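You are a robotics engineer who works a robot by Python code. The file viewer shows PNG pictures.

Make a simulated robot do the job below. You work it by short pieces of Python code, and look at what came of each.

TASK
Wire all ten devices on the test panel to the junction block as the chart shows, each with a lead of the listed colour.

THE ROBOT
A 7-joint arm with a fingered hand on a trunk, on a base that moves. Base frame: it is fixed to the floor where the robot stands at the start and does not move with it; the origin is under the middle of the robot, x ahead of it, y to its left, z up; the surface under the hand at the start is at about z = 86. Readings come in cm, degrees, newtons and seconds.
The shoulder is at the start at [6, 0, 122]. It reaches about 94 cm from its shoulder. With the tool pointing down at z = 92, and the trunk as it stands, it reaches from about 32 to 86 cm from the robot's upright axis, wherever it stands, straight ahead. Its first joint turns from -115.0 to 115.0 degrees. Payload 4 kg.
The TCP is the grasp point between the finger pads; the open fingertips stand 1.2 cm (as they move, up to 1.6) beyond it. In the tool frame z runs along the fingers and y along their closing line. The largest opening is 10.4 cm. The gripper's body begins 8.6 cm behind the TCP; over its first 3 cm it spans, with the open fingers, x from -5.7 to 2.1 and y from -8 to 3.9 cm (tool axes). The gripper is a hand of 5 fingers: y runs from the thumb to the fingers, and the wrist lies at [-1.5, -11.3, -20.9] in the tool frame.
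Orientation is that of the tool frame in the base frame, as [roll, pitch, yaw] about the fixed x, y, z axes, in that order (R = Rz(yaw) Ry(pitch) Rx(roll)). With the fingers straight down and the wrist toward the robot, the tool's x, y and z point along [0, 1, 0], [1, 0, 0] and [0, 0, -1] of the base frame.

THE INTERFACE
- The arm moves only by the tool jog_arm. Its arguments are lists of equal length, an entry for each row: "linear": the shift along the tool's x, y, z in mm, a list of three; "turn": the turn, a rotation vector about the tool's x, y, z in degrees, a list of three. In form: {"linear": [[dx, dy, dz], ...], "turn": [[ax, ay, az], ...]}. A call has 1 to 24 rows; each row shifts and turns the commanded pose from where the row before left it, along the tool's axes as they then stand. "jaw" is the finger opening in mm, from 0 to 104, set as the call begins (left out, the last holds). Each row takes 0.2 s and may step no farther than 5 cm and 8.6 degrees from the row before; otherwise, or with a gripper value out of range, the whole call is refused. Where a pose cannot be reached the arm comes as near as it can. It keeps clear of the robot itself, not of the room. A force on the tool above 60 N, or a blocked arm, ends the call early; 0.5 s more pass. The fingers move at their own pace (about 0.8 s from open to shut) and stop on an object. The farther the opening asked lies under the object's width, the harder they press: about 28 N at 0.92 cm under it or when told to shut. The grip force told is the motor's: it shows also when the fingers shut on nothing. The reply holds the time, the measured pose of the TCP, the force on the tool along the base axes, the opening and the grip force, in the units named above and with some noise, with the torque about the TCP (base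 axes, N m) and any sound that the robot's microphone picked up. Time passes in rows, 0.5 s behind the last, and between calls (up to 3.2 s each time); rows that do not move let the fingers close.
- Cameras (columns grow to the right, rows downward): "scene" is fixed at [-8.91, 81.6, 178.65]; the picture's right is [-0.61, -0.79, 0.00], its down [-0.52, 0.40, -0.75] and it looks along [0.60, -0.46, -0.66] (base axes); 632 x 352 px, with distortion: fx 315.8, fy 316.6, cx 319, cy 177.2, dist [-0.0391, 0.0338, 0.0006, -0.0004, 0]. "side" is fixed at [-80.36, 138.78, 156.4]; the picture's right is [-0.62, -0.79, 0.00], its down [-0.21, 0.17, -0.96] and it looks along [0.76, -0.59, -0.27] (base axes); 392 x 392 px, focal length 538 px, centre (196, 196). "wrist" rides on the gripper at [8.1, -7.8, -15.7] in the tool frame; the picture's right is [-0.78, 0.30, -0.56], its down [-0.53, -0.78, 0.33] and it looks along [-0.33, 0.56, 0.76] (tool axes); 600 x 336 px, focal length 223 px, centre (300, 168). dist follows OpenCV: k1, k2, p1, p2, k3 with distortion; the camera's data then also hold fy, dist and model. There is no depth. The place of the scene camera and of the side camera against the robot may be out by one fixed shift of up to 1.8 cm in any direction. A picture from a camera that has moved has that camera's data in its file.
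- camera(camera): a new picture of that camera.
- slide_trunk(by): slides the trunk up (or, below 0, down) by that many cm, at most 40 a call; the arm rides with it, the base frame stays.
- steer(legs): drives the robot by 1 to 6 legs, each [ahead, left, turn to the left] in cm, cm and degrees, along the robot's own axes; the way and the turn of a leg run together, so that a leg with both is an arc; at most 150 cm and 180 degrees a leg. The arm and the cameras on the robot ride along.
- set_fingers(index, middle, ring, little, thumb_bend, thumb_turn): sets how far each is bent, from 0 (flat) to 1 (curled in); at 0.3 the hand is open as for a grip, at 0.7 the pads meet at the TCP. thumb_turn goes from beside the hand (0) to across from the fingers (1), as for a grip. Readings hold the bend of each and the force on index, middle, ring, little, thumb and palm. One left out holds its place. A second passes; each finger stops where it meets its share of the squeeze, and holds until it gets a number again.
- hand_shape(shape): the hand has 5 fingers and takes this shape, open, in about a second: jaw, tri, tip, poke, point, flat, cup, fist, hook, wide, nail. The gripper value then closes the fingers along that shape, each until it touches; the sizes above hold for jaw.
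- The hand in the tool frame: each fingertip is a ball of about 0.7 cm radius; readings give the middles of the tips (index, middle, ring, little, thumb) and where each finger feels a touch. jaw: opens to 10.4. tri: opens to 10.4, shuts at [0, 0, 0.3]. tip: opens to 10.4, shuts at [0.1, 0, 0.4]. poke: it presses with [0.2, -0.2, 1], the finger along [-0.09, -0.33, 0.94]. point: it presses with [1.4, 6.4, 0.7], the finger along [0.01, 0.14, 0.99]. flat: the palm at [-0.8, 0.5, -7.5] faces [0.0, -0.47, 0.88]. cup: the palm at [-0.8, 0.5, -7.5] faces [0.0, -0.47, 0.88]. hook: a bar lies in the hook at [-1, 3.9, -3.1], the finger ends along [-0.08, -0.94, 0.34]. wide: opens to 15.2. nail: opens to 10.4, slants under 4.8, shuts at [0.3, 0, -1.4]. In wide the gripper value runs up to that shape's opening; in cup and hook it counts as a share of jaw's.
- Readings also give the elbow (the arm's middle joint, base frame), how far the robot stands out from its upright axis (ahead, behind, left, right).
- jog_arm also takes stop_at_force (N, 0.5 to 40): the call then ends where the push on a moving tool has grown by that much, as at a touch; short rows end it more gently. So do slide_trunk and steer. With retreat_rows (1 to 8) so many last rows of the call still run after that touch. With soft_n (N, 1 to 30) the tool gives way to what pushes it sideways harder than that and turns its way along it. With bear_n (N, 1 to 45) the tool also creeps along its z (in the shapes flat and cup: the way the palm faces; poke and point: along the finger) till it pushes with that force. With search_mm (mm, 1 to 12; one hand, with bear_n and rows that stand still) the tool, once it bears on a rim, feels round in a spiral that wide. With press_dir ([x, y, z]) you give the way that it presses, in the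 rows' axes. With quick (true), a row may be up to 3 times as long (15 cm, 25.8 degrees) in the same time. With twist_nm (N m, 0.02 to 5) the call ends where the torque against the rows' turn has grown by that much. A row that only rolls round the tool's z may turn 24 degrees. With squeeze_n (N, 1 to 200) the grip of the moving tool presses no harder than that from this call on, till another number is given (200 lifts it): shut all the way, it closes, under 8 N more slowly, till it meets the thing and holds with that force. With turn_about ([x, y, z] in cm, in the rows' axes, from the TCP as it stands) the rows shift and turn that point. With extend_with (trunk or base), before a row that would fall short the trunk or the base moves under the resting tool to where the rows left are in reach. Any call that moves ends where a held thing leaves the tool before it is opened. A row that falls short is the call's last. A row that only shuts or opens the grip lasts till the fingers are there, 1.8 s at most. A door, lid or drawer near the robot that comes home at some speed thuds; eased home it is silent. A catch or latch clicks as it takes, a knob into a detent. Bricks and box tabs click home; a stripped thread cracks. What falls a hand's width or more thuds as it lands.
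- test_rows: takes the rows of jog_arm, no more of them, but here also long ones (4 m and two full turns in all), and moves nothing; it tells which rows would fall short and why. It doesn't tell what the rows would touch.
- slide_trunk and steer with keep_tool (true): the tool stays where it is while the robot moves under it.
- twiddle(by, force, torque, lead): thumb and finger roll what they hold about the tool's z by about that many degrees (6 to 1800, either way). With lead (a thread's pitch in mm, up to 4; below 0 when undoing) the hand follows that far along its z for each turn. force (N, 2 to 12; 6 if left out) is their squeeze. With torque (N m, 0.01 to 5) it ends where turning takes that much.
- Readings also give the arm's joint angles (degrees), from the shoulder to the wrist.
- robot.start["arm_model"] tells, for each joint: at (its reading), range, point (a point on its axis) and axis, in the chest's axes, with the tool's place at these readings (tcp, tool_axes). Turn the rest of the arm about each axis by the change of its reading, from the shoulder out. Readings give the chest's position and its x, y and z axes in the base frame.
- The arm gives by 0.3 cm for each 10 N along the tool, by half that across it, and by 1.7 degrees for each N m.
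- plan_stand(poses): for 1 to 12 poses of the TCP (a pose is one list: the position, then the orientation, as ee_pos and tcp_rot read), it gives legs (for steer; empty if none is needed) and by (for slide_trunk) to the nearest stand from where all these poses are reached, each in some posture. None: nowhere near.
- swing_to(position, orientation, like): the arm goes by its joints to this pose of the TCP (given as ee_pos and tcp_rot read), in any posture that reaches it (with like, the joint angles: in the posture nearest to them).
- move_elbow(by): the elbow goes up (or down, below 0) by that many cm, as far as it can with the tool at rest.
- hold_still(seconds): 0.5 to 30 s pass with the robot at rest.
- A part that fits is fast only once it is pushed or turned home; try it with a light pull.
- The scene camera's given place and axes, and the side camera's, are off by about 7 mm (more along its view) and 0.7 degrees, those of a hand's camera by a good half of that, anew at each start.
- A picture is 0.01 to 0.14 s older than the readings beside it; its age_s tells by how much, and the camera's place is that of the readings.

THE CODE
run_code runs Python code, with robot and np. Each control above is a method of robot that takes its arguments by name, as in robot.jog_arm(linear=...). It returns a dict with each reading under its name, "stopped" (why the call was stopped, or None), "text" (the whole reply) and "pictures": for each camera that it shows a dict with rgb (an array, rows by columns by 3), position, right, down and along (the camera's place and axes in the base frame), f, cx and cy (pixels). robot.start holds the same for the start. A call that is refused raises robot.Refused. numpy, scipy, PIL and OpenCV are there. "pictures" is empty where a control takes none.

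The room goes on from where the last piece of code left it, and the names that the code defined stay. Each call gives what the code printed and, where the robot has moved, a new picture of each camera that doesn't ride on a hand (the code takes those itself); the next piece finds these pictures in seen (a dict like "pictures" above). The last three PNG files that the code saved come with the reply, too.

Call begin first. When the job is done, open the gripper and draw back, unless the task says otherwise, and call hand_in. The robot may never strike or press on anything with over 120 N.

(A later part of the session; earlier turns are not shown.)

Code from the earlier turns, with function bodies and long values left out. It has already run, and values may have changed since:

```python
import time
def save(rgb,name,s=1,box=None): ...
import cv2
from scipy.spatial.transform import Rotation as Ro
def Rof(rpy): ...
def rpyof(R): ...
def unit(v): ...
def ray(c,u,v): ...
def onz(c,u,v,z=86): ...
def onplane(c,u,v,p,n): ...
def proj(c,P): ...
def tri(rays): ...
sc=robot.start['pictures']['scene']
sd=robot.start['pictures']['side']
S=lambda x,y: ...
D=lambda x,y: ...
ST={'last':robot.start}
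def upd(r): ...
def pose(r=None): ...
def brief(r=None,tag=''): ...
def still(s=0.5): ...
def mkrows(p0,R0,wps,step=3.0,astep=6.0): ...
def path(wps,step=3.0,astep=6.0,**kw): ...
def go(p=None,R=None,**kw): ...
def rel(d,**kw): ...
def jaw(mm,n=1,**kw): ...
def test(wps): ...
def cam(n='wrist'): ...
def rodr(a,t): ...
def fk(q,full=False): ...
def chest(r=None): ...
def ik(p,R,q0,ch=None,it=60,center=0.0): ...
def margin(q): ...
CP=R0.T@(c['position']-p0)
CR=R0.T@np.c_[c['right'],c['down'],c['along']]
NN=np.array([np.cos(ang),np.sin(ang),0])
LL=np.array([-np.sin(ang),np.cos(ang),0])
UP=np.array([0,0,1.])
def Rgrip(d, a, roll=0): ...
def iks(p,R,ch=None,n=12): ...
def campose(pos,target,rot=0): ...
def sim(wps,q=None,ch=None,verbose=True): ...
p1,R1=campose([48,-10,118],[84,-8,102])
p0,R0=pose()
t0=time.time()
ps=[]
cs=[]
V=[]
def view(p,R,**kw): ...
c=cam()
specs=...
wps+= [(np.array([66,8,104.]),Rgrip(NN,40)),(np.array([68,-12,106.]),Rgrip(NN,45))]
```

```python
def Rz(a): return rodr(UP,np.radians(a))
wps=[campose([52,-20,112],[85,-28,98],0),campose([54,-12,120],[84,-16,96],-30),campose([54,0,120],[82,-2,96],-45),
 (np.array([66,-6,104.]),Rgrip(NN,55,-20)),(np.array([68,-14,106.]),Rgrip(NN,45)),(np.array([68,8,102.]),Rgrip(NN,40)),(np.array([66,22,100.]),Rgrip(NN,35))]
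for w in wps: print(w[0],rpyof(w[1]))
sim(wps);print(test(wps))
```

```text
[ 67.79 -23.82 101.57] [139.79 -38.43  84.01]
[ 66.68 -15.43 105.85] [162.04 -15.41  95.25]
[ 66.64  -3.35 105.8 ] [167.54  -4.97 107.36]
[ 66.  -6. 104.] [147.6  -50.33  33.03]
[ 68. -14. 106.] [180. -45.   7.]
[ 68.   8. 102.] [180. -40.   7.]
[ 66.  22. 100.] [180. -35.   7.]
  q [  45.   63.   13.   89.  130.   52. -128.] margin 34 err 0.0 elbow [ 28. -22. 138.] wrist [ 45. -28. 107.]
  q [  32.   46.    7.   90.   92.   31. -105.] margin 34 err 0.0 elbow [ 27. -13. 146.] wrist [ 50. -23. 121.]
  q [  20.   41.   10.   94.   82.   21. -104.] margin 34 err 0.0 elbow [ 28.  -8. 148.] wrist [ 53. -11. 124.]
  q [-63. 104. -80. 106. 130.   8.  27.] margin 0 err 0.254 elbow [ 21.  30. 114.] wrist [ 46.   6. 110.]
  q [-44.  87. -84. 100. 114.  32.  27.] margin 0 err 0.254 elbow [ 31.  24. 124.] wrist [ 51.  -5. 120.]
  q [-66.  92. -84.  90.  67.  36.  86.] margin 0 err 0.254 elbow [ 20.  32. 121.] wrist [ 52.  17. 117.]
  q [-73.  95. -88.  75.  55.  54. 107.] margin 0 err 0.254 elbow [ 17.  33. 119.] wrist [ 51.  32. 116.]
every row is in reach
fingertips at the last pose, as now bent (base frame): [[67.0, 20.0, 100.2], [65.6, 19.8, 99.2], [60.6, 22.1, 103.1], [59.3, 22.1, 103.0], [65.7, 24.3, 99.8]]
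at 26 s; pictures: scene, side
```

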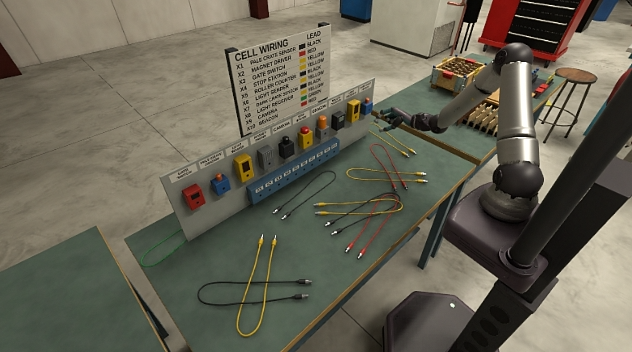

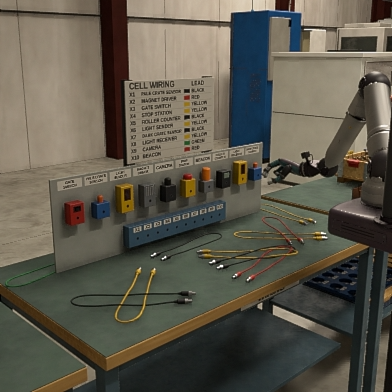

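```python
for i in [0,1,2,4,3,5,6]:
    view(*wps[i]);r=ST['last'];print(i,r['ee_pos'],r['joint angles'],r['elbow'],r['chest position'],r['stopped'])
    p0,R0=pose();print('   ',R0.T@(V[-1]['position']-p0))
def grid(cs,name,s=1.3,nc=2):
    ims=[c['rgb'] if isinstance(c,dict) else c for c in cs]
    while len(ims)%nc: ims.append(ims[0]*0)
    save(np.vstack([np.hstack(ims[i:i+nc]) for i in range(0,len(ims),nc)]),name,s)
grid(V,'a.png')
```

```text
0 [67.77, -23.72, 101.59] [47.4, 63.9, 15.9, 89.1, 129.2, 51.2, -129.4] [27.47, -23.02, 137.4] [0.22, -0.1, 121.92] None
    [  8.15  -7.84 -15.68]
1 [66.5, -15.46, 105.96] [34.6, 45.8, 10.0, 90.6, 90.8, 29.8, -105.9] [26.85, -14.51, 146.73] [0.23, -0.05, 121.92] None
    [  8.13  -7.67 -15.57]
2 [66.72, -3.4, 105.7] [21.4, 41.6, 11.2, 93.9, 81.9, 20.3, -104.1] [27.46, -8.41, 148.21] [0.22, -0.03, 121.98] None
    [  8.23  -7.75 -15.67]
4 [68.02, -14.03, 106.12] [-31.9, 57.9, -53.3, 100.1, 164.9, 5.9, -52.6] [31.26, 15.69, 140.72] [0.21, 0.07, 122.08] None
    [  8.14  -7.96 -15.69]
3 [65.91, -6.13, 103.96] [-62.1, 99.0, -76.5, 105.7, 165.0, 5.4, -11.2] [22.39, 30.71, 116.34] [0.18, 0.21, 122.11] None
    [  8.3   -8.02 -15.67]
5 [68.06, 8.12, 102.13] [-48.5, 59.0, -40.8, 90.0, 141.7, -24.6, -19.3] [25.92, 22.65, 140.3] [0.26, 0.23, 121.96] None
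    [  8.08  -8.03 -15.55]
6 [66.03, 22.28, 99.83] [-49.5, 61.0, -24.5, 75.1, 141.1, -47.1, -19.7] [25.96, 23.37, 138.99] [0.26, 0.21, 121.9] None
    [  8.1   -7.66 -15.58]
at 43 s; pictures: scene, side, a.png
```

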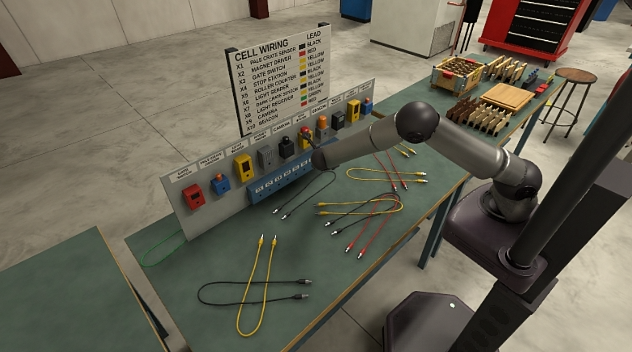

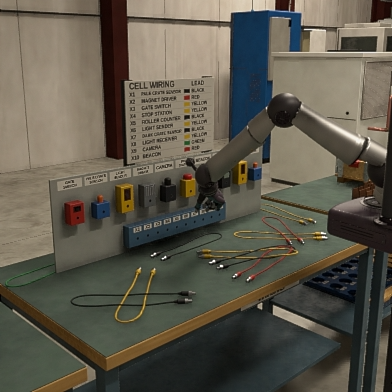

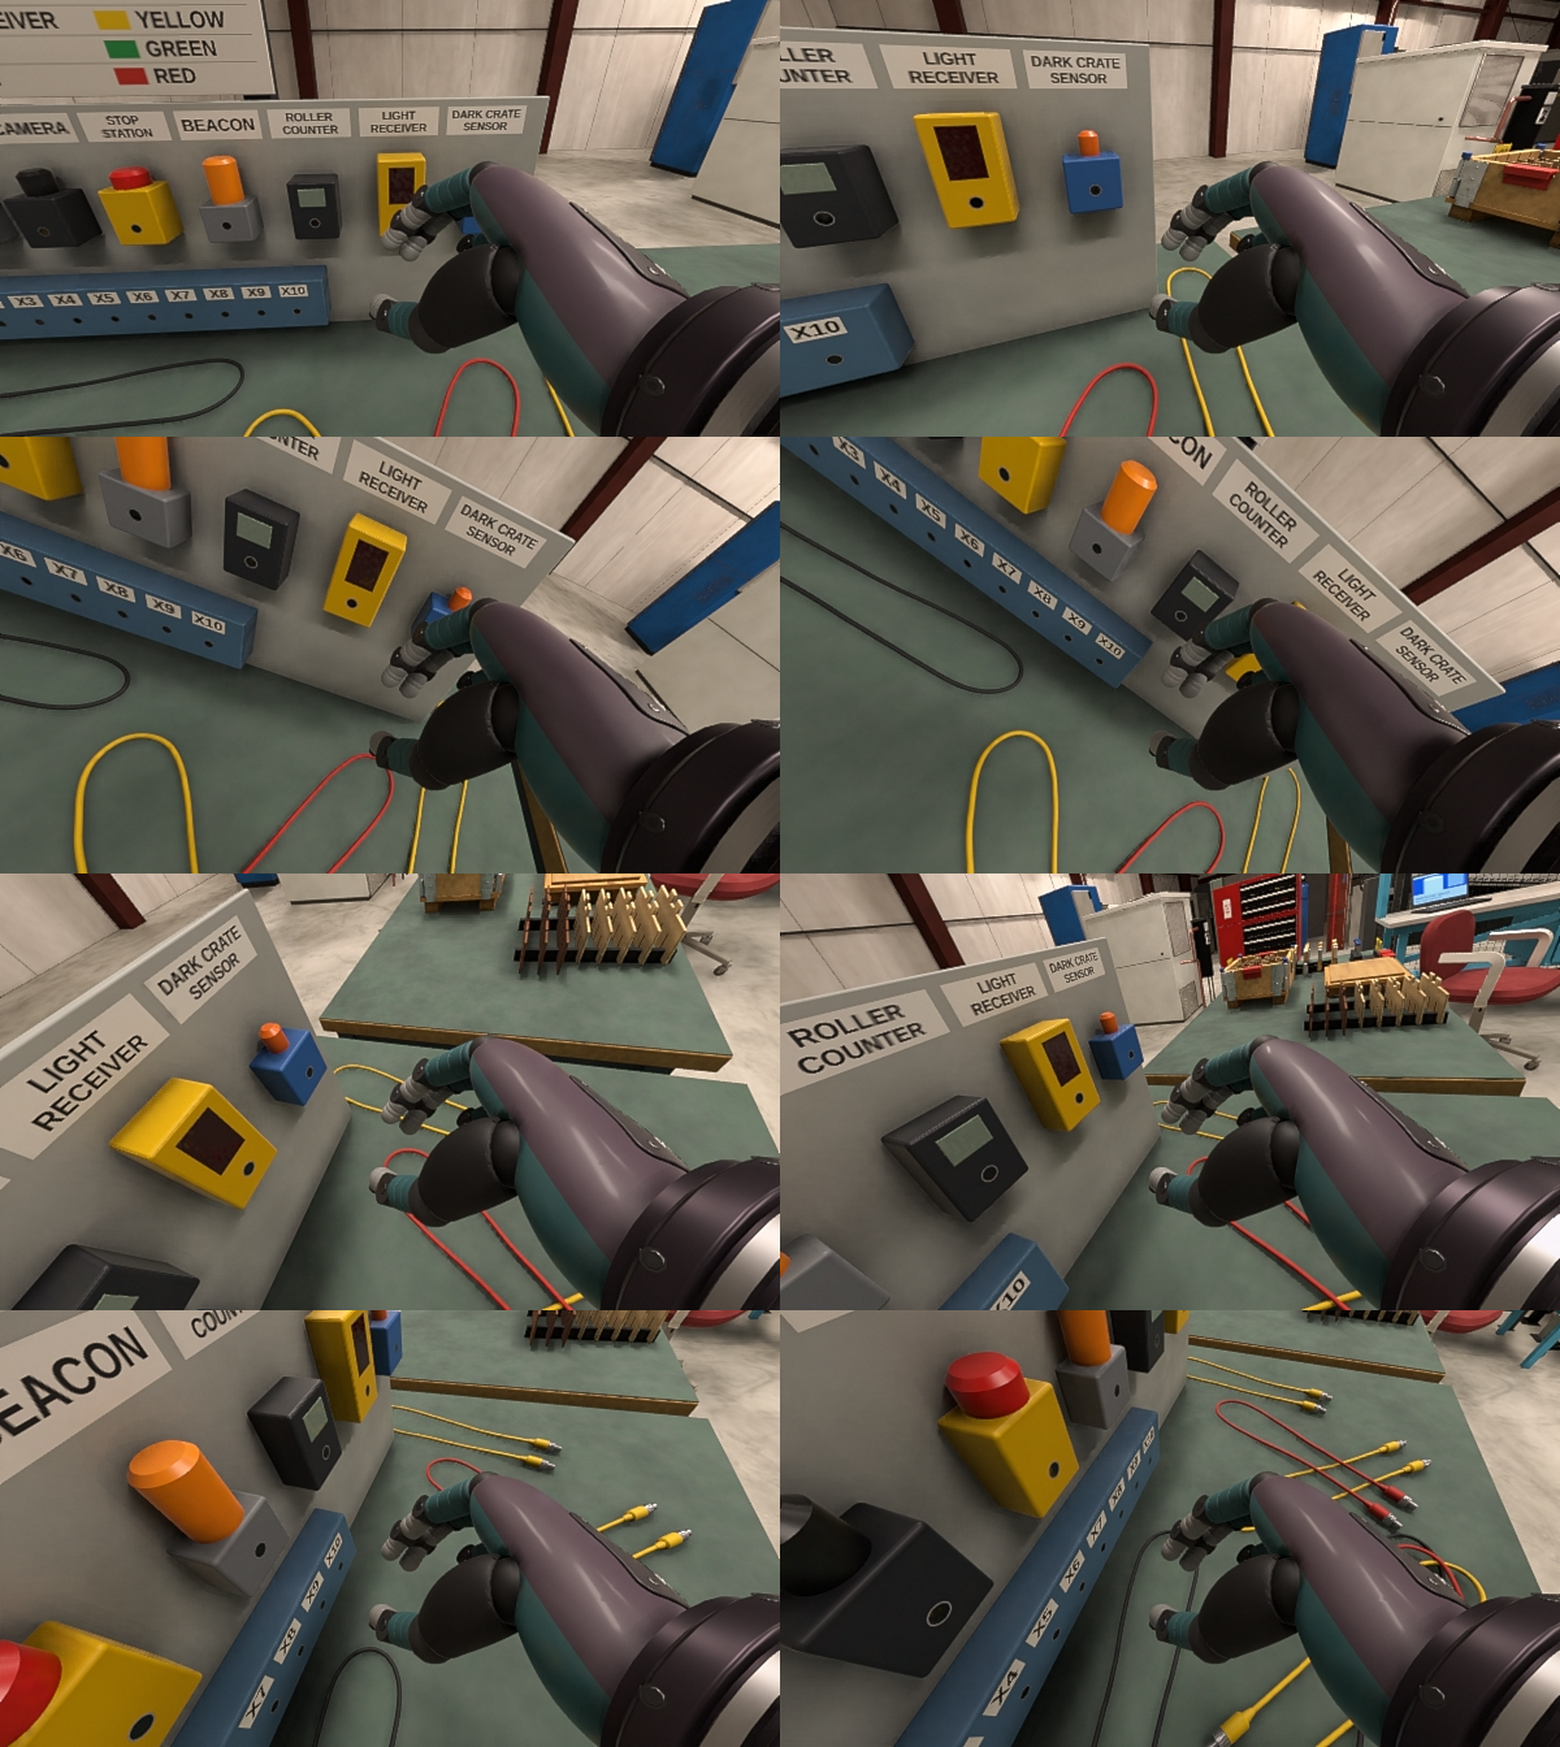

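```python
man={0:dict(camera=(44,232),stop=(136,229),beacon=(227,226),roller=(315,223),X4=(77,321),X5=(115,319),X6=(152,317),X7=(189,316),X8=(225,314),X9=(262,313),X10=(297,311)),
1:dict(roller=(823,219),receiver=(976,203),dark=(1095,190),X10=(834,359)),
2:dict(beacon=(135,515),roller=(251,562),receiver=(352,603),X6=(26,580),X7=(75,597),X8=(122,613),X9=(167,629),X10=(210,644)),
3:dict(stop=(1003,474),beacon=(1097,548),roller=(1181,616),X10=(1099,661),X9=(1067,638),X8=(1033,614),X7=(997,589),X6=(960,562),X5=(922,535),X4=(882,507)),
4:dict(receiver=(248,1169),dark=(309,1072)),
5:dict(roller=(990,1174),receiver=(1079,1097),dark=(1130,1055)),
6:dict(stop=(142,1727),beacon=(260,1550),roller=(326,1452),receiver=(367,1389),X10=(340,1565),X9=(323,1607),X8=(298,1659),X7=(267,1724)),
7:dict(camera=(939,1613),stop=(1054,1470),beacon=(1116,1390),X4=(1024,1693))}
# pixel convention: continuous coords, pixel i covers [i,i+1)
obs=[]
for i,d in man.items():
    for n,(x,y) in d.items(): obs.append((i,n,x/1.3-600*(i%2),y/1.3-336*(i//2)))
SK={}
for n in sorted(set(o[1] for o in obs)):
    p,e=tri([ray(V[i],u,v) for i,m,u,v in obs if m==n]);SK[n]=p;print(n,p,np.array(e))
def rect(c,P,ex,ey,w,h,res=0.05):
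    xs=(np.arange(int(w/res))+0.5)*res-w/2;ys=(np.arange(int(h/res))+0.5)*res-h/2
    X,Y=np.meshgrid(xs,ys)
    Q=np.array(P)+X[...,None]*ex+Y[...,None]*ey
    Qf=Q.reshape(-1,3)
    uv=proj(c,Qf).reshape(X.shape+(2,)).astype(np.float32)-0.5
    uv[((Qf-c['position'])@c['along']).reshape(X.shape)<1]=-10
    return cv2.remap(c['rgb'],uv[...,0],uv[...,1],cv2.INTER_CUBIC)
rows=[]
names=sorted(SK)
for i in range(8):
    rows.append(np.hstack([rect(V[i],SK[n],-LL,-UP,3,3,0.03) for n in names]))
save(np.vstack(rows),'a.png',1.1);print(names)
```

```text
X10 [77.12  3.97 91.45] [0.09 0.32 0.2  0.32 0.25]
X4 [73.89 31.81 91.32] [0.46 0.5  0.04]
X5 [75.43 28.53 90.22] [0.4 0.4]
X6 [75.99 23.7  90.35] [0.32 0.04 0.33]
X7 [76.3  19.03 90.24] [0.53 0.28 0.11 0.88]
X8 [76.42 13.74 90.92] [0.32 0.23 0.17 0.7 ]
X9 [76.63  8.67 91.36] [0.21 0.19 0.27 0.56]
beacon [ 76.46  10.11 104.13] [0.1  0.04 0.32 0.3  0.04]
camera [ 74.45  29.77 103.75] [0.03 0.03]
dark [ 79.33 -19.2  104.09] [0.05 0.07 0.05]
receiver [ 78.27  -9.45 104.2 ] [0.23 0.36 0.31 0.05 0.17]
roller [ 77.42   0.31 104.12] [0.1  0.33 0.21 0.42 0.31 0.15]
stop [ 75.3   19.97 104.04] [0.16 0.29 0.29 0.06]
['X10', 'X4', 'X5', 'X6', 'X7', 'X8', 'X9', 'beacon', 'camera', 'dark', 'receiver', 'roller', 'stop']
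at 43 s; pictures: a.png
```

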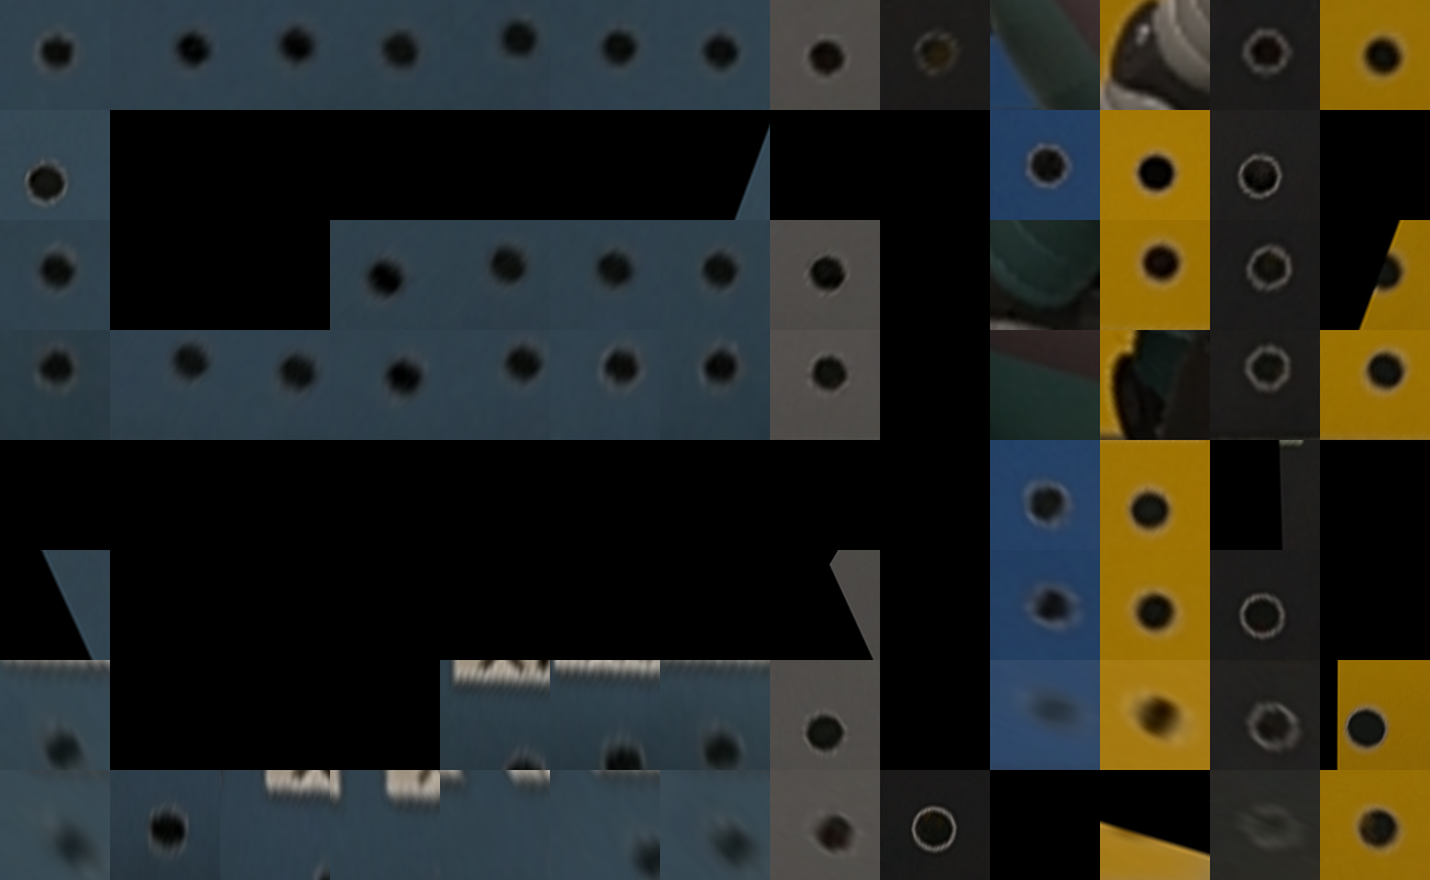

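```python
from scipy.optimize import least_squares
def findsock(c,P,w=3.6,res=0.03,black=False):
    im=rect(c,P,-LL,-UP,w,w,res).astype(np.float32);g=im.mean(2)
    n=int(0.8/res);yy,xx=np.mgrid[-n:n+1,-n:n+1]*res;rr=np.hypot(xx,yy)
    if black: T=np.exp(-((rr-0.55)/0.09)**2)
    else: T=1/(1+np.exp(-(rr-0.47)/0.06))
    m=cv2.matchTemplate(g,T.astype(np.float32),cv2.TM_CCOEFF_NORMED)
    _,s,_,(x,y)=cv2.minMaxLoc(m)
    Q=np.array(P)-LL*((x+n+0.5)*res-w/2)-UP*((y+n+0.5)*res-w/2)
    return proj(c,Q),s,Q
OBS=[]
for i,n,u,v in obs:
    P=onplane(V[i],u,v,SK[n],NN)
    uv,s,Q=findsock(V[i],P,2.6,black=n in('roller','camera'))
    OBS.append((i,n,uv[0],uv[1]));
    if s<0.7 or np.hypot(*(uv-(u,v)))>1.5: print(i,n,s,uv-(u,v))
def camfix(c,th,use='cam'):
    Rc=np.c_[c['right'],c['down'],c['along']];pc=np.array(c['position'])
    if use=='ee':
        p,R=c['ee'];Rc=R@CR;pc=p+R@CP
    u,s,vt=np.linalg.svd(Rc);Rc=u@vt
    d=dict(c);R2=Rc@Ro.from_rotvec(np.radians(th[3:6])).as_matrix()
    d['position']=pc+Rc@th[:3];d['right'],d['down'],d['along']=R2.T
    d['f']=c['f']*(1+th[6]/100)
    return d
def BA(use,freef=True,pv=0):
    names=sorted(set(o[1] for o in OBS));nv=len(V)
    def res(x):
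        th=x[:7];P=dict(zip(names,x[7:7+3*len(names)].reshape(-1,3)));dv=x[7+3*len(names):].reshape(-1,6)
        cs=[camfix(c,th+(np.r_[dv[i],0] if pv else 0),use) for i,c in enumerate(V)]
        e=np.concatenate([(proj(cs[i],P[n])-(u,v))/0.3 for i,n,u,v in OBS])
        return np.r_[e,th[:3]/0.4,th[3:6]/0.5,th[6]/(1 if freef else 0.01),(dv/np.array([pv or 1]*3+[pv or 1]*3)).ravel()]
    x0=np.r_[np.zeros(7),np.concatenate([SK[n] for n in names]),np.zeros(6*nv if pv else 0)]
    s=least_squares(res,x0)
    e=s.fun[:2*len(OBS)]*0.3
    print(use,freef,pv,'rms',e.std(),'th',s.x[:7])
    return s.x[:7],dict(zip(names,s.x[7:7+3*len(names)].reshape(-1,3))),s.x[7+3*len(names):].reshape(-1,6)
for use in('cam','ee'):
    for ff in (False,True):
        th,P,dv=BA(use,ff)
    th,P,dv=BA(use,False,0.1);print(dv)
    for n in P: print(n,P[n],P[n]@NN,P[n]@LL)
```

```text
3 X8 0.9381492733955383 [2.22 0.27]
3 X7 0.8567192554473877 [ 3.19 -0.24]
3 X6 0.28140658140182495 [ 3.02 -0.39]
3 X5 0.31869053840637207 [-1.76 -1.73]
3 X4 0.1481712907552719 [-0.13 -2.92]
6 X8 0.6244329810142517 [ 1.4  -4.12]
6 X7 0.16206087172031403 [-0.02 -1.62]
cam False 0 rms 0.9476020674207559 th [-0.21 -0.47  0.09 -0.72 -0.38  0.72 -0.  ]
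cam True 0 rms 0.944881423908638 th [-0.26 -0.45  0.22 -0.72 -0.26  0.71 -0.62]
cam False 0.1 rms 0.6120370997329363 th [-0.23 -0.64 -0.26 -0.68 -0.    1.23  0.  ]
[[ 0.26 -0.14  0.04 -0.11 -0.29  0.07]
 [-0.1   0.04  0.06  0.08  0.04 -0.05]
 [-0.07  0.17 -0.1   0.   -0.06 -0.03]
 [-0.18 -0.05  0.15 -0.21  0.28  0.18]
 [ 0.06  0.12  0.02 -0.05  0.03 -0.03]
 [ 0.04 -0.04  0.06  0.03  0.01 -0.01]
 [-0.14  0.03  0.19  0.26  0.03  0.1 ]
 [ 0.11 -0.16 -0.43 -0.02 -0.04 -0.19]]
X10 [76.85  4.29 92.35] 76.79678384937357 -5.108175631338111
X4 [73.95 31.78 92.94] 77.27187398836499 22.527050388614292
X5 [75.54 28.97 91.27] 78.50482559032608 19.545130876194897
X6 [75.69 23.33 91.81] 77.97361433826535 13.934616437268177
X7 [76.4  19.05 91.31] 78.15052483307997 9.596306417006582
X8 [76.17 13.53 92.23] 77.25234762075196 4.143404221407723
X9 [76.43  8.83 92.39] 76.93686446084288 -0.5536885720835372
beacon [ 76.28  10.09 104.95] 76.94322833507096 0.7141941406266366
camera [ 74.38  29.66 105.16] 77.44397268117564 20.37581248685757
dark [ 79.01 -19.04 104.69] 76.09869705907931 -28.529728517892003
receiver [ 78.14  -9.31 104.76] 76.42269557853682 -18.767531421924538
roller [ 77.26   0.43 104.82] 76.73393910656041 -8.983723547283438
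stop [ 75.41  19.73 104.99] 77.24873842258089 10.393656304948772
ee False 0 rms 0.93013611518413 th [-0.15 -0.65  0.32 -1.29 -0.23  0.65 -0.  ]
ee True 0 rms 0.9242819882907052 th [-0.22 -0.62  0.5  -1.28 -0.07  0.64 -0.88]
ee False 0.1 rms 0.6059537628174207 th [-0.13 -0.69 -0.2  -0.85  0.    1.26  0.  ]
[[ 0.19 -0.15 -0.02 -0.09 -0.36  0.02]
 [-0.04  0.09  0.04  0.05  0.05 -0.08]
 [-0.    0.16  0.01 -0.01  0.04 -0.04]
 [-0.18 -0.07  0.1  -0.16  0.23  0.19]
 [ 0.07  0.12  0.03 -0.05  0.03 -0.03]
 [-0.04 -0.1  -0.    0.05 -0.02  0.01]
 [-0.15  0.14  0.19  0.19  0.06  0.11]
 [ 0.14 -0.24 -0.36 -0.01 -0.02 -0.13]]
X10 [76.83  4.17 92.26] 76.77073825550005 -5.2200233630403705
X4 [74.03 31.82 92.79] 77.35761592809477 22.556997551915362
X5 [75.6  28.96 91.15] 78.56479230820129 19.529677366892265
X6 [75.72 23.27 91.72] 77.9885946568992 13.863998073785648
X7 [76.43 18.99 91.19] 78.17940112535449 9.537097285605324
X8 [76.19 13.44 92.13] 77.25616650534545 4.056434469432839
X9 [76.43  8.72 92.29] 76.92590082105012 -0.6551124674378173
beacon [ 76.29   9.95 104.9 ] 76.93497204088314 0.5760277235783633
camera [ 74.49  29.67 105.06] 77.5558028804116 20.374276298404155
dark [ 78.97 -19.17 104.58] 76.04158954683996 -28.650155449134033
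receiver [ 78.1   -9.46 104.67] 76.36690660915143 -18.909273493927515
roller [ 77.23   0.28 104.75] 76.69236100288113 -9.13560038104305
stop [ 75.46  19.64 104.91] 77.29388748606685 10.301920949268743
at 43 s; pictures: none, as the robot has not moved
```

```python
DEV=['gate','pale','sender','magnet','camera','stop','beacon','roller','receiver','dark']
def layout(g):
    a=np.radians(g[0]);n=np.array([np.cos(a),np.sin(a),0]);l=np.array([-np.sin(a),np.cos(a),0])
    P={}
    for k in range(10):
        P['X%d'%(k+1)]=n*g[1]+l*(g[2]+(4.5-k)*g[3])+UP*g[4]
        P[DEV[k]]=n*g[5]+l*(g[6]+(4.5-k)*g[7])+UP*g[8]
    return P,n,l
def BA2(use,pv=0.0,freef=False,g0=None,pva=None,quiet=False):
    nv=len(V);pva=pva or pv
    def res(x):
        th=x[:7];P,_,_=layout(x[7:16]);dv=x[16:].reshape(-1,6)
        cs=[camfix(c,th+(np.r_[dv[i],0] if pv else 0),use) for i,c in enumerate(V)]
        e=np.concatenate([(proj(cs[i],P[n])-(u,v))/0.3 for i,n,u,v in OBS])
        return np.r_[e,th[:3]/0.4,th[3:6]/0.5,th[6]/(1 if freef else 0.01),(dv/np.array([pv or 1]*3+[pva or 1]*3)).ravel()]
    x0=np.r_[np.zeros(7),g0,np.zeros(6*nv if pv else 0)]
    s=least_squares(res,x0,loss='soft_l1',f_scale=2)
    e=s.fun[:2*len(OBS)]*0.3
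    if not quiet: print(use,freef,pv,'rms %.3f'%e.std(),'th',s.x[:7],'g',s.x[7:16])
    return s.x[:7],s.x[7:16],s.x[16:].reshape(-1,6),e.reshape(-1,2)
OBS=[o for o in OBS if not(o[0]==3 and o[1] in('X4','X5','X6')) and not(o[0]==6 and o[1]=='X7')]
G=np.array([5.5,77,16,4.7,92,77,16,9.8,104.5])
th,G,dv,e=BA2('cam',g0=G)
def redetect(th,G,use='cam',dv=None,w=3.0):
    global OBS,NN,LL,SK
    SK,NN,LL=layout(G);OBS=[]
    for i,c in enumerate(V):
        cc=camfix(c,th+(np.r_[dv[i],0] if dv is not None and i<len(dv) else 0),use)
        for n,P in SK.items():
            d=P-cc['position']
            if d@cc['along']<3: continue
            u,v=proj(cc,P)
            if not(6<u<594 and 6<v<330): continue
            if unit(d)@NN<0.3 or np.linalg.norm(d)>50: continue
            uv,s,Q=findsock(cc,P,w,black=n in('roller','camera'))
            if s>(0.55 if n in('roller','camera') else 0.8): OBS.append((i,n,uv[0],uv[1]))
    print(len(OBS))
for k in range(2):
    redetect(th,G);th,G,dv,e=BA2('cam',g0=G)
for use in('cam','ee'):
    for ff in(False,True): BA2(use,0,ff,G)
    t_,g_,dv,e=BA2(use,0.1,False,G);print(dv)
```

```text
cam False 0.0 rms 0.445 th [-0.45 -0.1  -0.03 -0.02  0.06  0.58  0.  ] g [  5.79  77.13  17.26   4.6   91.75  77.08  17.31   9.81 104.36]
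55
cam False 0.0 rms 0.339 th [-0.47 -0.1  -0.03 -0.06  0.1   0.59  0.  ] g [  5.78  77.11  17.28   4.6   91.73  77.1   17.32   9.81 104.33]
55
cam False 0.0 rms 0.355 th [-0.48 -0.11 -0.05 -0.08  0.13  0.59  0.  ] g [  5.76  77.11  17.3    4.6   91.73  77.1   17.34   9.81 104.33]
cam False 0 rms 0.355 th [-0.48 -0.11 -0.05 -0.08  0.13  0.59  0.  ] g [  5.76  77.11  17.3    4.6   91.73  77.1   17.34   9.81 104.33]
cam True 0 rms 0.351 th [-0.45 -0.12 -0.14 -0.06  0.06  0.6   0.42] g [  5.75  77.11  17.31   4.6   91.76  77.09  17.37   9.81 104.35]
cam False 0.1 rms 0.076 th [-0.38 -0.16  0.06 -0.23 -0.05  0.67  0.  ] g [  5.7   77.1   17.38   4.6   91.69  77.09  17.37   9.81 104.29]
[[ 0.06  0.02  0.03 -0.05  0.04  0.04]
 [-0.01 -0.06  0.02  0.04  0.02  0.  ]
 [-0.05  0.03 -0.04  0.   -0.04 -0.01]
 [-0.04 -0.    0.01 -0.   -0.01 -0.03]
 [ 0.01  0.02  0.01 -0.01  0.   -0.01]
 [ 0.02  0.    0.05 -0.01  0.   -0.01]
 [-0.02 -0.01  0.   -0.01 -0.    0.01]
 [ 0.02 -0.02 -0.1   0.03 -0.01  0.02]]
ee False 0 rms 0.769 th [-0.4  -0.34 -0.06 -0.5   0.25  0.78 -0.  ] g [  5.19  77.08  18.     4.61  91.72  77.12  17.97   9.81 104.35]
ee True 0 rms 0.764 th [-0.46 -0.31  0.13 -0.49  0.37  0.77 -0.84] g [  5.22  77.09  17.97   4.62  91.66  77.12  17.91   9.81 104.32]
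ee False 0.1 rms 0.077 th [-0.28 -0.25  0.05 -0.35 -0.03  0.62  0.  ] g [  5.65  77.09  17.4    4.61  91.65  77.09  17.37   9.83 104.28]
[[-0.03  0.01 -0.04 -0.03 -0.04  0.01]
 [ 0.09 -0.03 -0.02  0.01  0.03 -0.01]
 [ 0.04  0.03  0.07 -0.    0.07 -0.02]
 [-0.04 -0.02 -0.02  0.03 -0.04 -0.02]
 [-0.    0.01 -0.02  0.   -0.   -0.01]
 [-0.08 -0.05 -0.07  0.02 -0.03  0.02]
 [-0.05  0.16  0.02 -0.04  0.02 -0.  ]
 [ 0.06 -0.09  0.08 -0.    0.01  0.04]]
at 43 s; pictures: none, as the robot has not moved
```

```python
TH,G,dv,e=BA2('cam',0.05,False,G,pva=0.05)
SK,NN,LL=layout(G)
def wc(): 
    c=cam();return camfix(c,TH)
def downview(x,y,z,a=25,roll=None,yaw=0):
    R=Rz(yaw)@Rgrip(NN,a,roll if roll is not None else -30)
    return np.array([x,y,z])-R@CP,R
for roll in(-30,30):
    p,R=downview(55,25,122,25,roll);print(roll,p,R@CR[:,2])
```

```text
cam False 0.05 rms 0.089 th [-0.41 -0.16  0.04 -0.21 -0.01  0.67  0.  ] g [  5.69  77.11  17.39   4.6   91.71  77.1   17.38   9.8  104.31]
-30 [ 55.75   9.36 110.7 ] [ 0.11 -0.89 -0.44]
30 [ 54.    26.88 102.81] [ 0.03 -0.06 -1.  ]
at 43 s; pictures: none, as the robot has not moved
```

```python
wps=[downview(56,32,122,25,30),downview(50,10,122,25,30),downview(54,-16,122,25,30)]
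sim(wps);print(test(wps))
OV=[]
for w in wps:
    go(*w);still();OV.append(wc());print(ST['last']['joint angles'])
def ortho(c,cn,cl,w,h,res=0.1,z=86.5):
    # top view: up = NN, right = -LL
    return rect(c,NN*cn+LL*cl+UP*z,-LL,-NN,w,h,res)
grid(OV,'a.png',1.3)
```

```text
q [-27.  46.  21.  86. 133. -48.  -9.] margin 27 err 0.0 elbow [ 29.  12. 146.] wrist [ 45.  34. 124.]
  q [ 11.  30.  35. 121. 114. -33.  -7.] margin 27 err 0.0 elbow [ 23.  -3. 152.] wrist [ 39.  12. 124.]
  q [ 61.  42.  49. 111. 114. -30. -51.] margin 27 err 0.0 elbow [ 18. -20. 148.] wrist [ 43. -14. 124.]
every row is in reach
fingertips at the last pose, as now bent (base frame): [[54.0, -16.1, 101.7], [52.5, -15.9, 101.1], [48.5, -16.1, 106.6], [47.3, -16.2, 106.7], [52.9, -12.2, 103.8]]
[-37.0, 44.1, 5.6, 86.6, 145.4, -43.6, -16.7]
[-18.0, 26.0, 1.3, 120.5, 137.5, -21.1, -24.6]
[42.0, 33.3, 24.8, 111.2, 142.9, -19.5, -71.7]
at 51 s; pictures: scene, side, a.png
```

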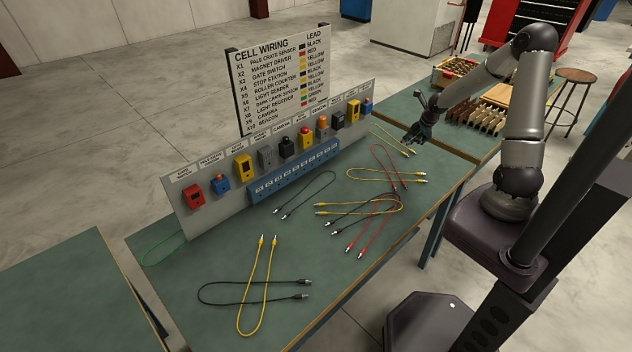

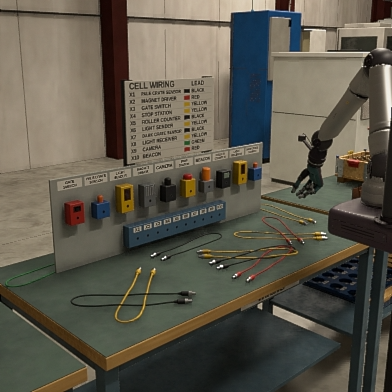

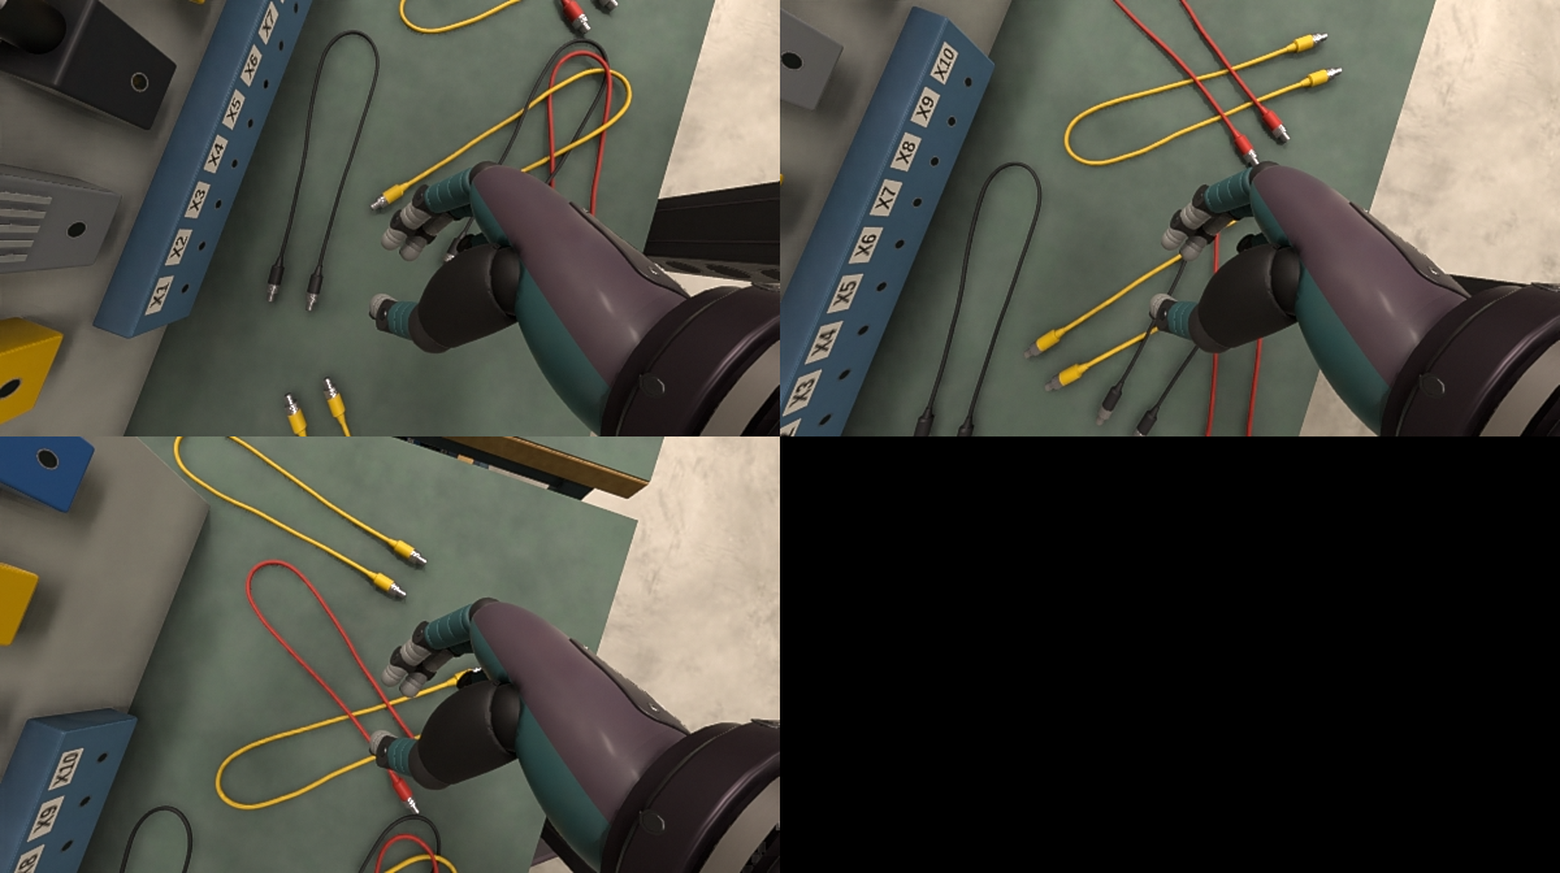

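```python
for z in np.arange(85.4,87.7,0.2):
    a=ortho(OV[0],69,13,10,10,0.05,z).astype(float).mean(2);b=ortho(OV[1],69,13,10,10,0.05,z).astype(float).mean(2)
    a2=ortho(OV[1],62,-2,10,10,0.05,z).astype(float)[...,0];b2=ortho(OV[2],62,-2,10,10,0.05,z).astype(float)[...,0]
    print(round(z,1),np.corrcoef(a.ravel(),b.ravel())[0,1].round(3),np.corrcoef(a2.ravel(),b2.ravel())[0,1].round(3))
scp={'X1':(562,741),'X2':(599,719),'X3':(636,698),'X4':(671,677),'X5':(704,657),'X6':(737,638),'X7':(768,619),'X8':(798,601),'X9':(828,584),'X10':(857,567),'gate':(310,770),'pale':(415,714),'sender':(510,662),'magnet':(597,613),'stop':(754,530),'beacon':(820,493),'receiver':(942,429),'dark':(1000,398)}
sdp={'X1':(551,713),'X2':(592,701),'X3':(631,689),'X4':(669,678),'X5':(707,667),'X6':(743,657),'X7':(778,647),'X8':(812,637),'X9':(845,628),'X10':(878,618),'gate':(311,631),'pale':(415,606),'sender':(511,583),'magnet':(600,563),'stop':(763,523),'beacon':(836,506),'receiver':(971,475),'dark':(1032,461)}
def fitfixed(c,pts):
    def res(x):
        cc=camfix(c,np.r_[x,0]);return np.r_[np.concatenate([(proj(cc,P)-uv)/0.3 for P,uv in pts]),x[:3]/1.5,x[3:]/0.8]
    s=least_squares(res,np.zeros(6));print(s.x,s.fun[:-6].std()*0.3);return np.r_[s.x,0]
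ptsS=[(SK[n],np.array(S(*p))) for n,p in scp.items()];ptsD=[(SK[n],np.array(D(*p))) for n,p in sdp.items()]
THS=fitfixed(sc,ptsS);THD=fitfixed(sd,ptsD)
def gridlines(im,cn,cl,w,h,res,step=10):
    im=im.copy()
    for l in np.arange(np.ceil((cl-w/2)/step)*step,cl+w/2,step):
        x=int((cl+w/2-l)/res);cv2.line(im,(x,0),(x,12),(255,255,255),1);cv2.putText(im,'%g'%l,(x+2,24),0,0.45,(255,255,255),1)
        for n in np.arange(np.ceil((cn-h/2)/step)*step,cn+h/2,step):
            y=int((cn+h/2-n)/res);cv2.drawMarker(im,(x,y),(0,255,255),cv2.MARKER_CROSS,5,1)
    for n in np.arange(np.ceil((cn-h/2)/step)*step,cn+h/2,step):
        y=int((cn+h/2-n)/res);cv2.putText(im,'%g'%n,(2,y+4),0,0.45,(255,255,255),1)
    return im
def omap(c,cn=62,cl=20,w=150,h=80,res=0.1,z=86.5,step=10): return gridlines(ortho(c,cn,cl,w,h,res,z),cn,cl,w,h,res,step)
save(omap(camfix(sc,THS)),'a.png')
save(omap(OV[1]),'b.png')
```

```text
85.4 0.629 -0.118
85.6 0.71 0.13
85.8 0.789 0.506
86.0 0.865 0.855
86.2 0.926 0.969
86.4 0.955 0.784
86.6 0.938 0.441
86.8 0.88 0.139
87.0 0.807 -0.023
87.2 0.738 -0.075
87.4 0.683 -0.076
87.6 0.632 -0.054
[ 0.64  1.2  -0.99 -0.17  0.46  0.26] 0.1779452392850446
[-0.27  0.98 -0.57  0.38 -0.1  -0.16] 0.10507267788709182
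at 51 s; pictures: a.png, b.png
```

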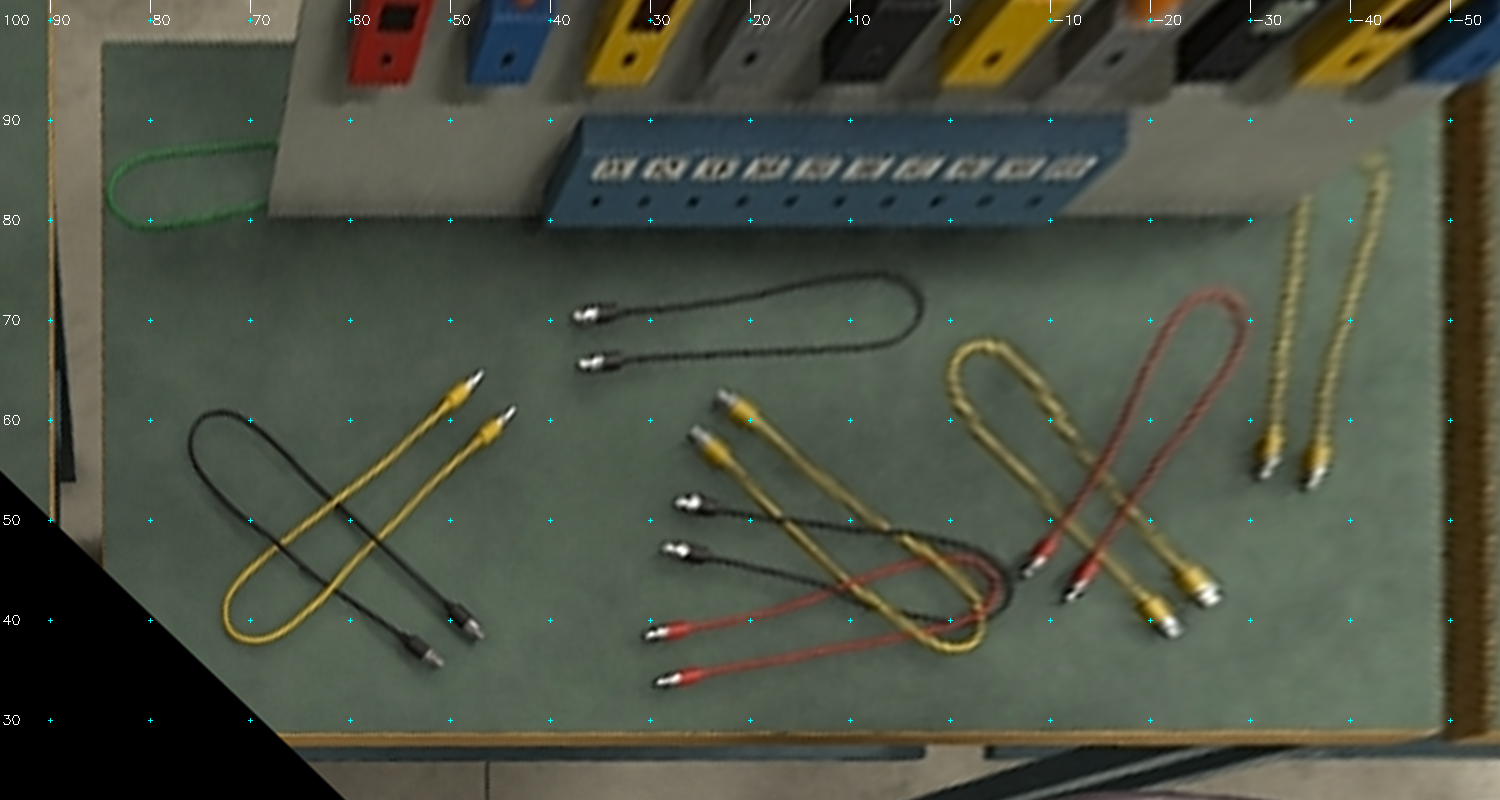

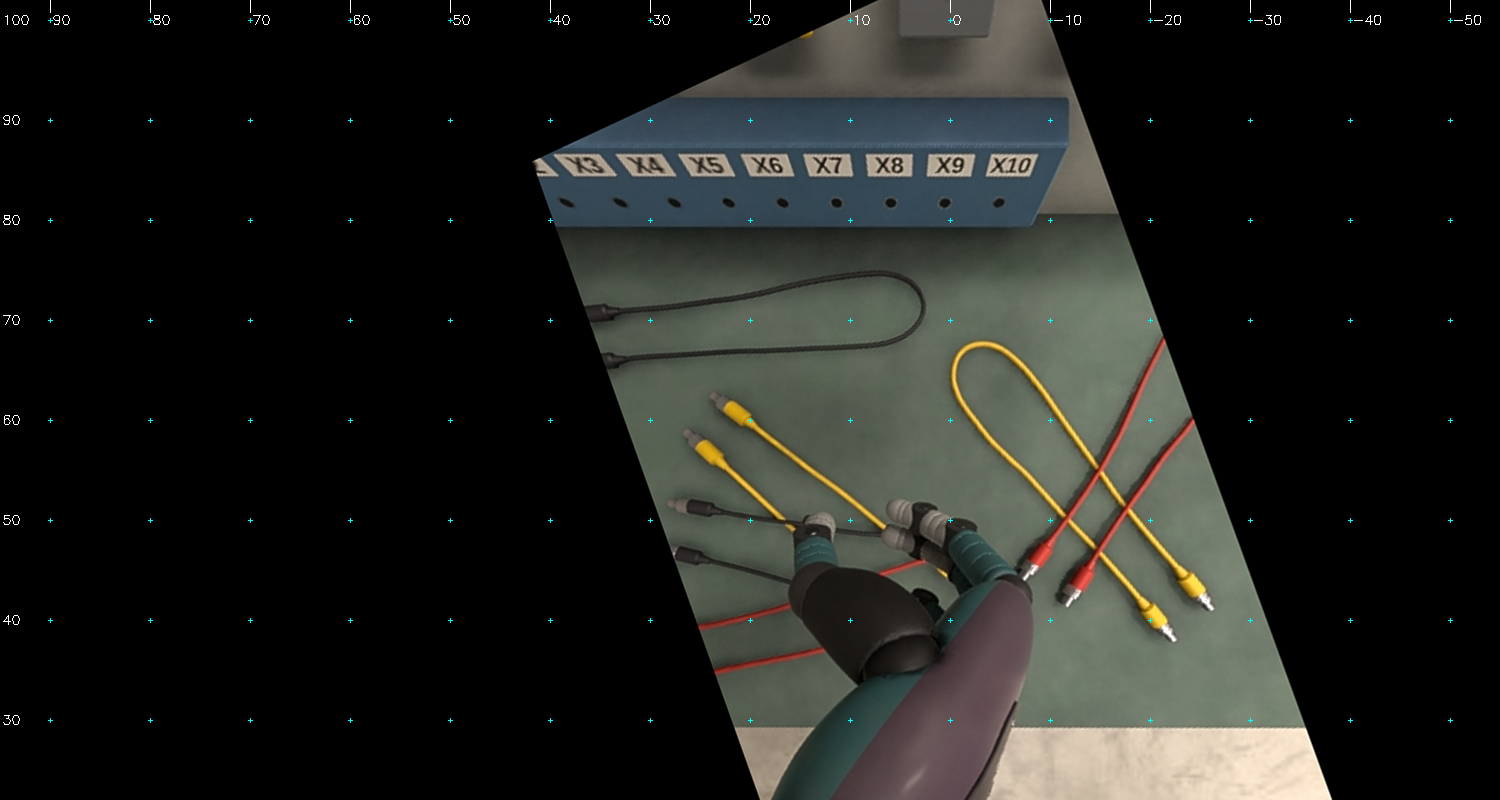

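```python
def W(n,l,z): return NN*n+LL*l+UP*z
def nl(p): return np.array([p@NN,p@LL,p[2]])
def base():
    cp,cR=chest();return np.array([cp@NN,cp@LL,np.degrees(np.arctan2(cR[:,0]@LL,cR[:,0]@NN)),cp[2]])
r=upd(robot.steer(legs=[[0,0,5.7],[-1,36,0]]));print(r['text']);print(base())
```

```text
t: 54.7
ee_pos: [49.39, 27.11, 102.68]
tcp_rot: [-147.0, -21.3, -2.0]
wrist_force: [0.1, -0.1, -0.5]
ft_torque: [0.01, 0.01, -0.01]
gripper_width: 2.89
finger_force: 0.0
shape: tri
bend: [0.58, 0.58, 0.95, 0.96, 0.59, 1.0]
finger forces: [0.0, 0.0, 0.0, 0.1, 0.0, 0.0]
fingertips: [[0.75, 2.17, 0.3], [-0.91, 2.18, 0.38], [-2.52, -0.69, -5.49], [-3.6, -0.81, -6.15], [0.02, -2.32, 0.23]]
joint angles: [41.8, 33.3, 24.7, 111.3, 142.9, -19.4, -71.6]
elbow: [17.1, 24.96, 151.24]
trunk travel left (down, up): [-80.0, 19.0]
robot x, y, heading: [-4.43, 36.1, 5.7]
stands out: [55.1, 27.6, 27.6, 27.6]
chest position: [-4.54, 35.72, 122.03]
chest axes: [[0.9948, 0.1017, -0.0012], [-0.1017, 0.9948, -0.0001], [0.0012, 0.0002, 1.0]]
[ -0.97  35.99   0.15 122.03]
at 55 s; pictures: scene, side
```

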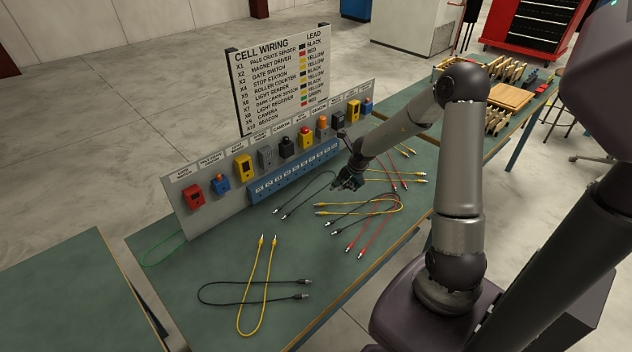

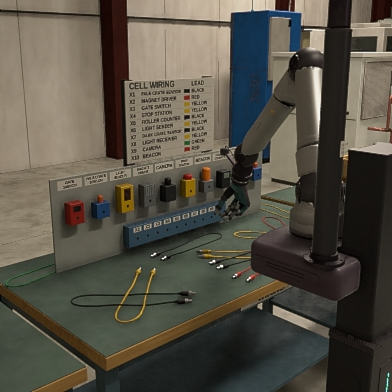

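```python
wps=[campose(W(46,26,132),W(81,12,128),-30),campose(W(50,44,118),W(78,38,100),-35),campose(W(52,56,114),W(78,44,100),-45)]
for w in wps: print(nl(w[0]))
sim(wps);print(test(wps))
```

```text
[ 62.61  17.5  127.02]
[ 63.84  39.02 105.49]
[ 65.5   47.09 103.46]
  q [ 71.  31.  52. 109. -34. -32.  10.] margin 31 err 0.0 elbow [  9.  20. 152.] wrist [ 37.  20. 132.]
  q [ 29.  44.  32. 109.  -5. -25. -10.] margin 31 err 0.0 elbow [ 24.  27. 147.] wrist [ 42.  38. 120.]
  q [ -4.  45.  13. 105.  32. -37. -27.] margin 31 err 0.0 elbow [ 26.  41. 147.] wrist [ 41.  51. 117.]
every row is in reach
fingertips at the last pose, as now bent (base frame): [[62.7, 54.3, 104.1], [62.7, 52.6, 104.1], [57.6, 50.8, 108.2], [57.3, 49.7, 108.7], [58.6, 53.3, 102.2]]
at 55 s; pictures: scene, side
```

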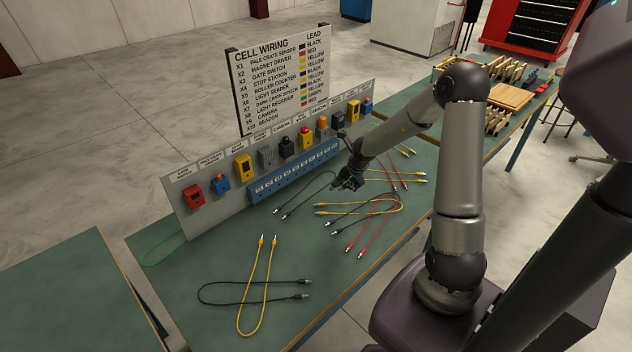

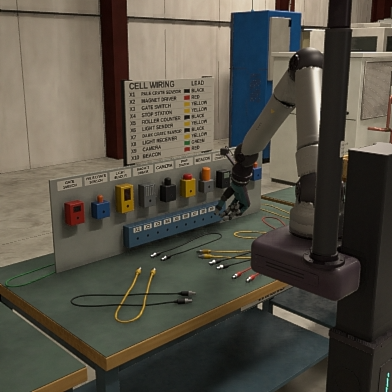

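```python
for w in wps:
    c=view(*w);r=ST['last'];print(r['joint angles'],nl(pose()[0]),r['stopped'])
save(rect(camfix(V[-3],TH),W(81.5,22,131),-LL,-UP,55,36,0.05),'a.png')
save(rect(camfix(V[-2],TH),W(80.9,42,103),-LL,-UP,60,32,0.05),'b.png')
grid(V[-3:],'c.png')
```

```text
[-20.2, 38.7, -65.5, 109.2, 143.8, 63.2, -115.8] [ 62.81  17.69 127.09] None
[-35.0, 51.8, -50.5, 109.3, 142.5, 46.7, -111.3] [ 63.61  38.98 105.6 ] None
[-57.5, 65.6, -60.2, 104.8, 163.5, 28.0, -109.5] [ 65.63  46.97 103.4 ] None
at 65 s; pictures: scene, side, a.png, b.png, c.png
```

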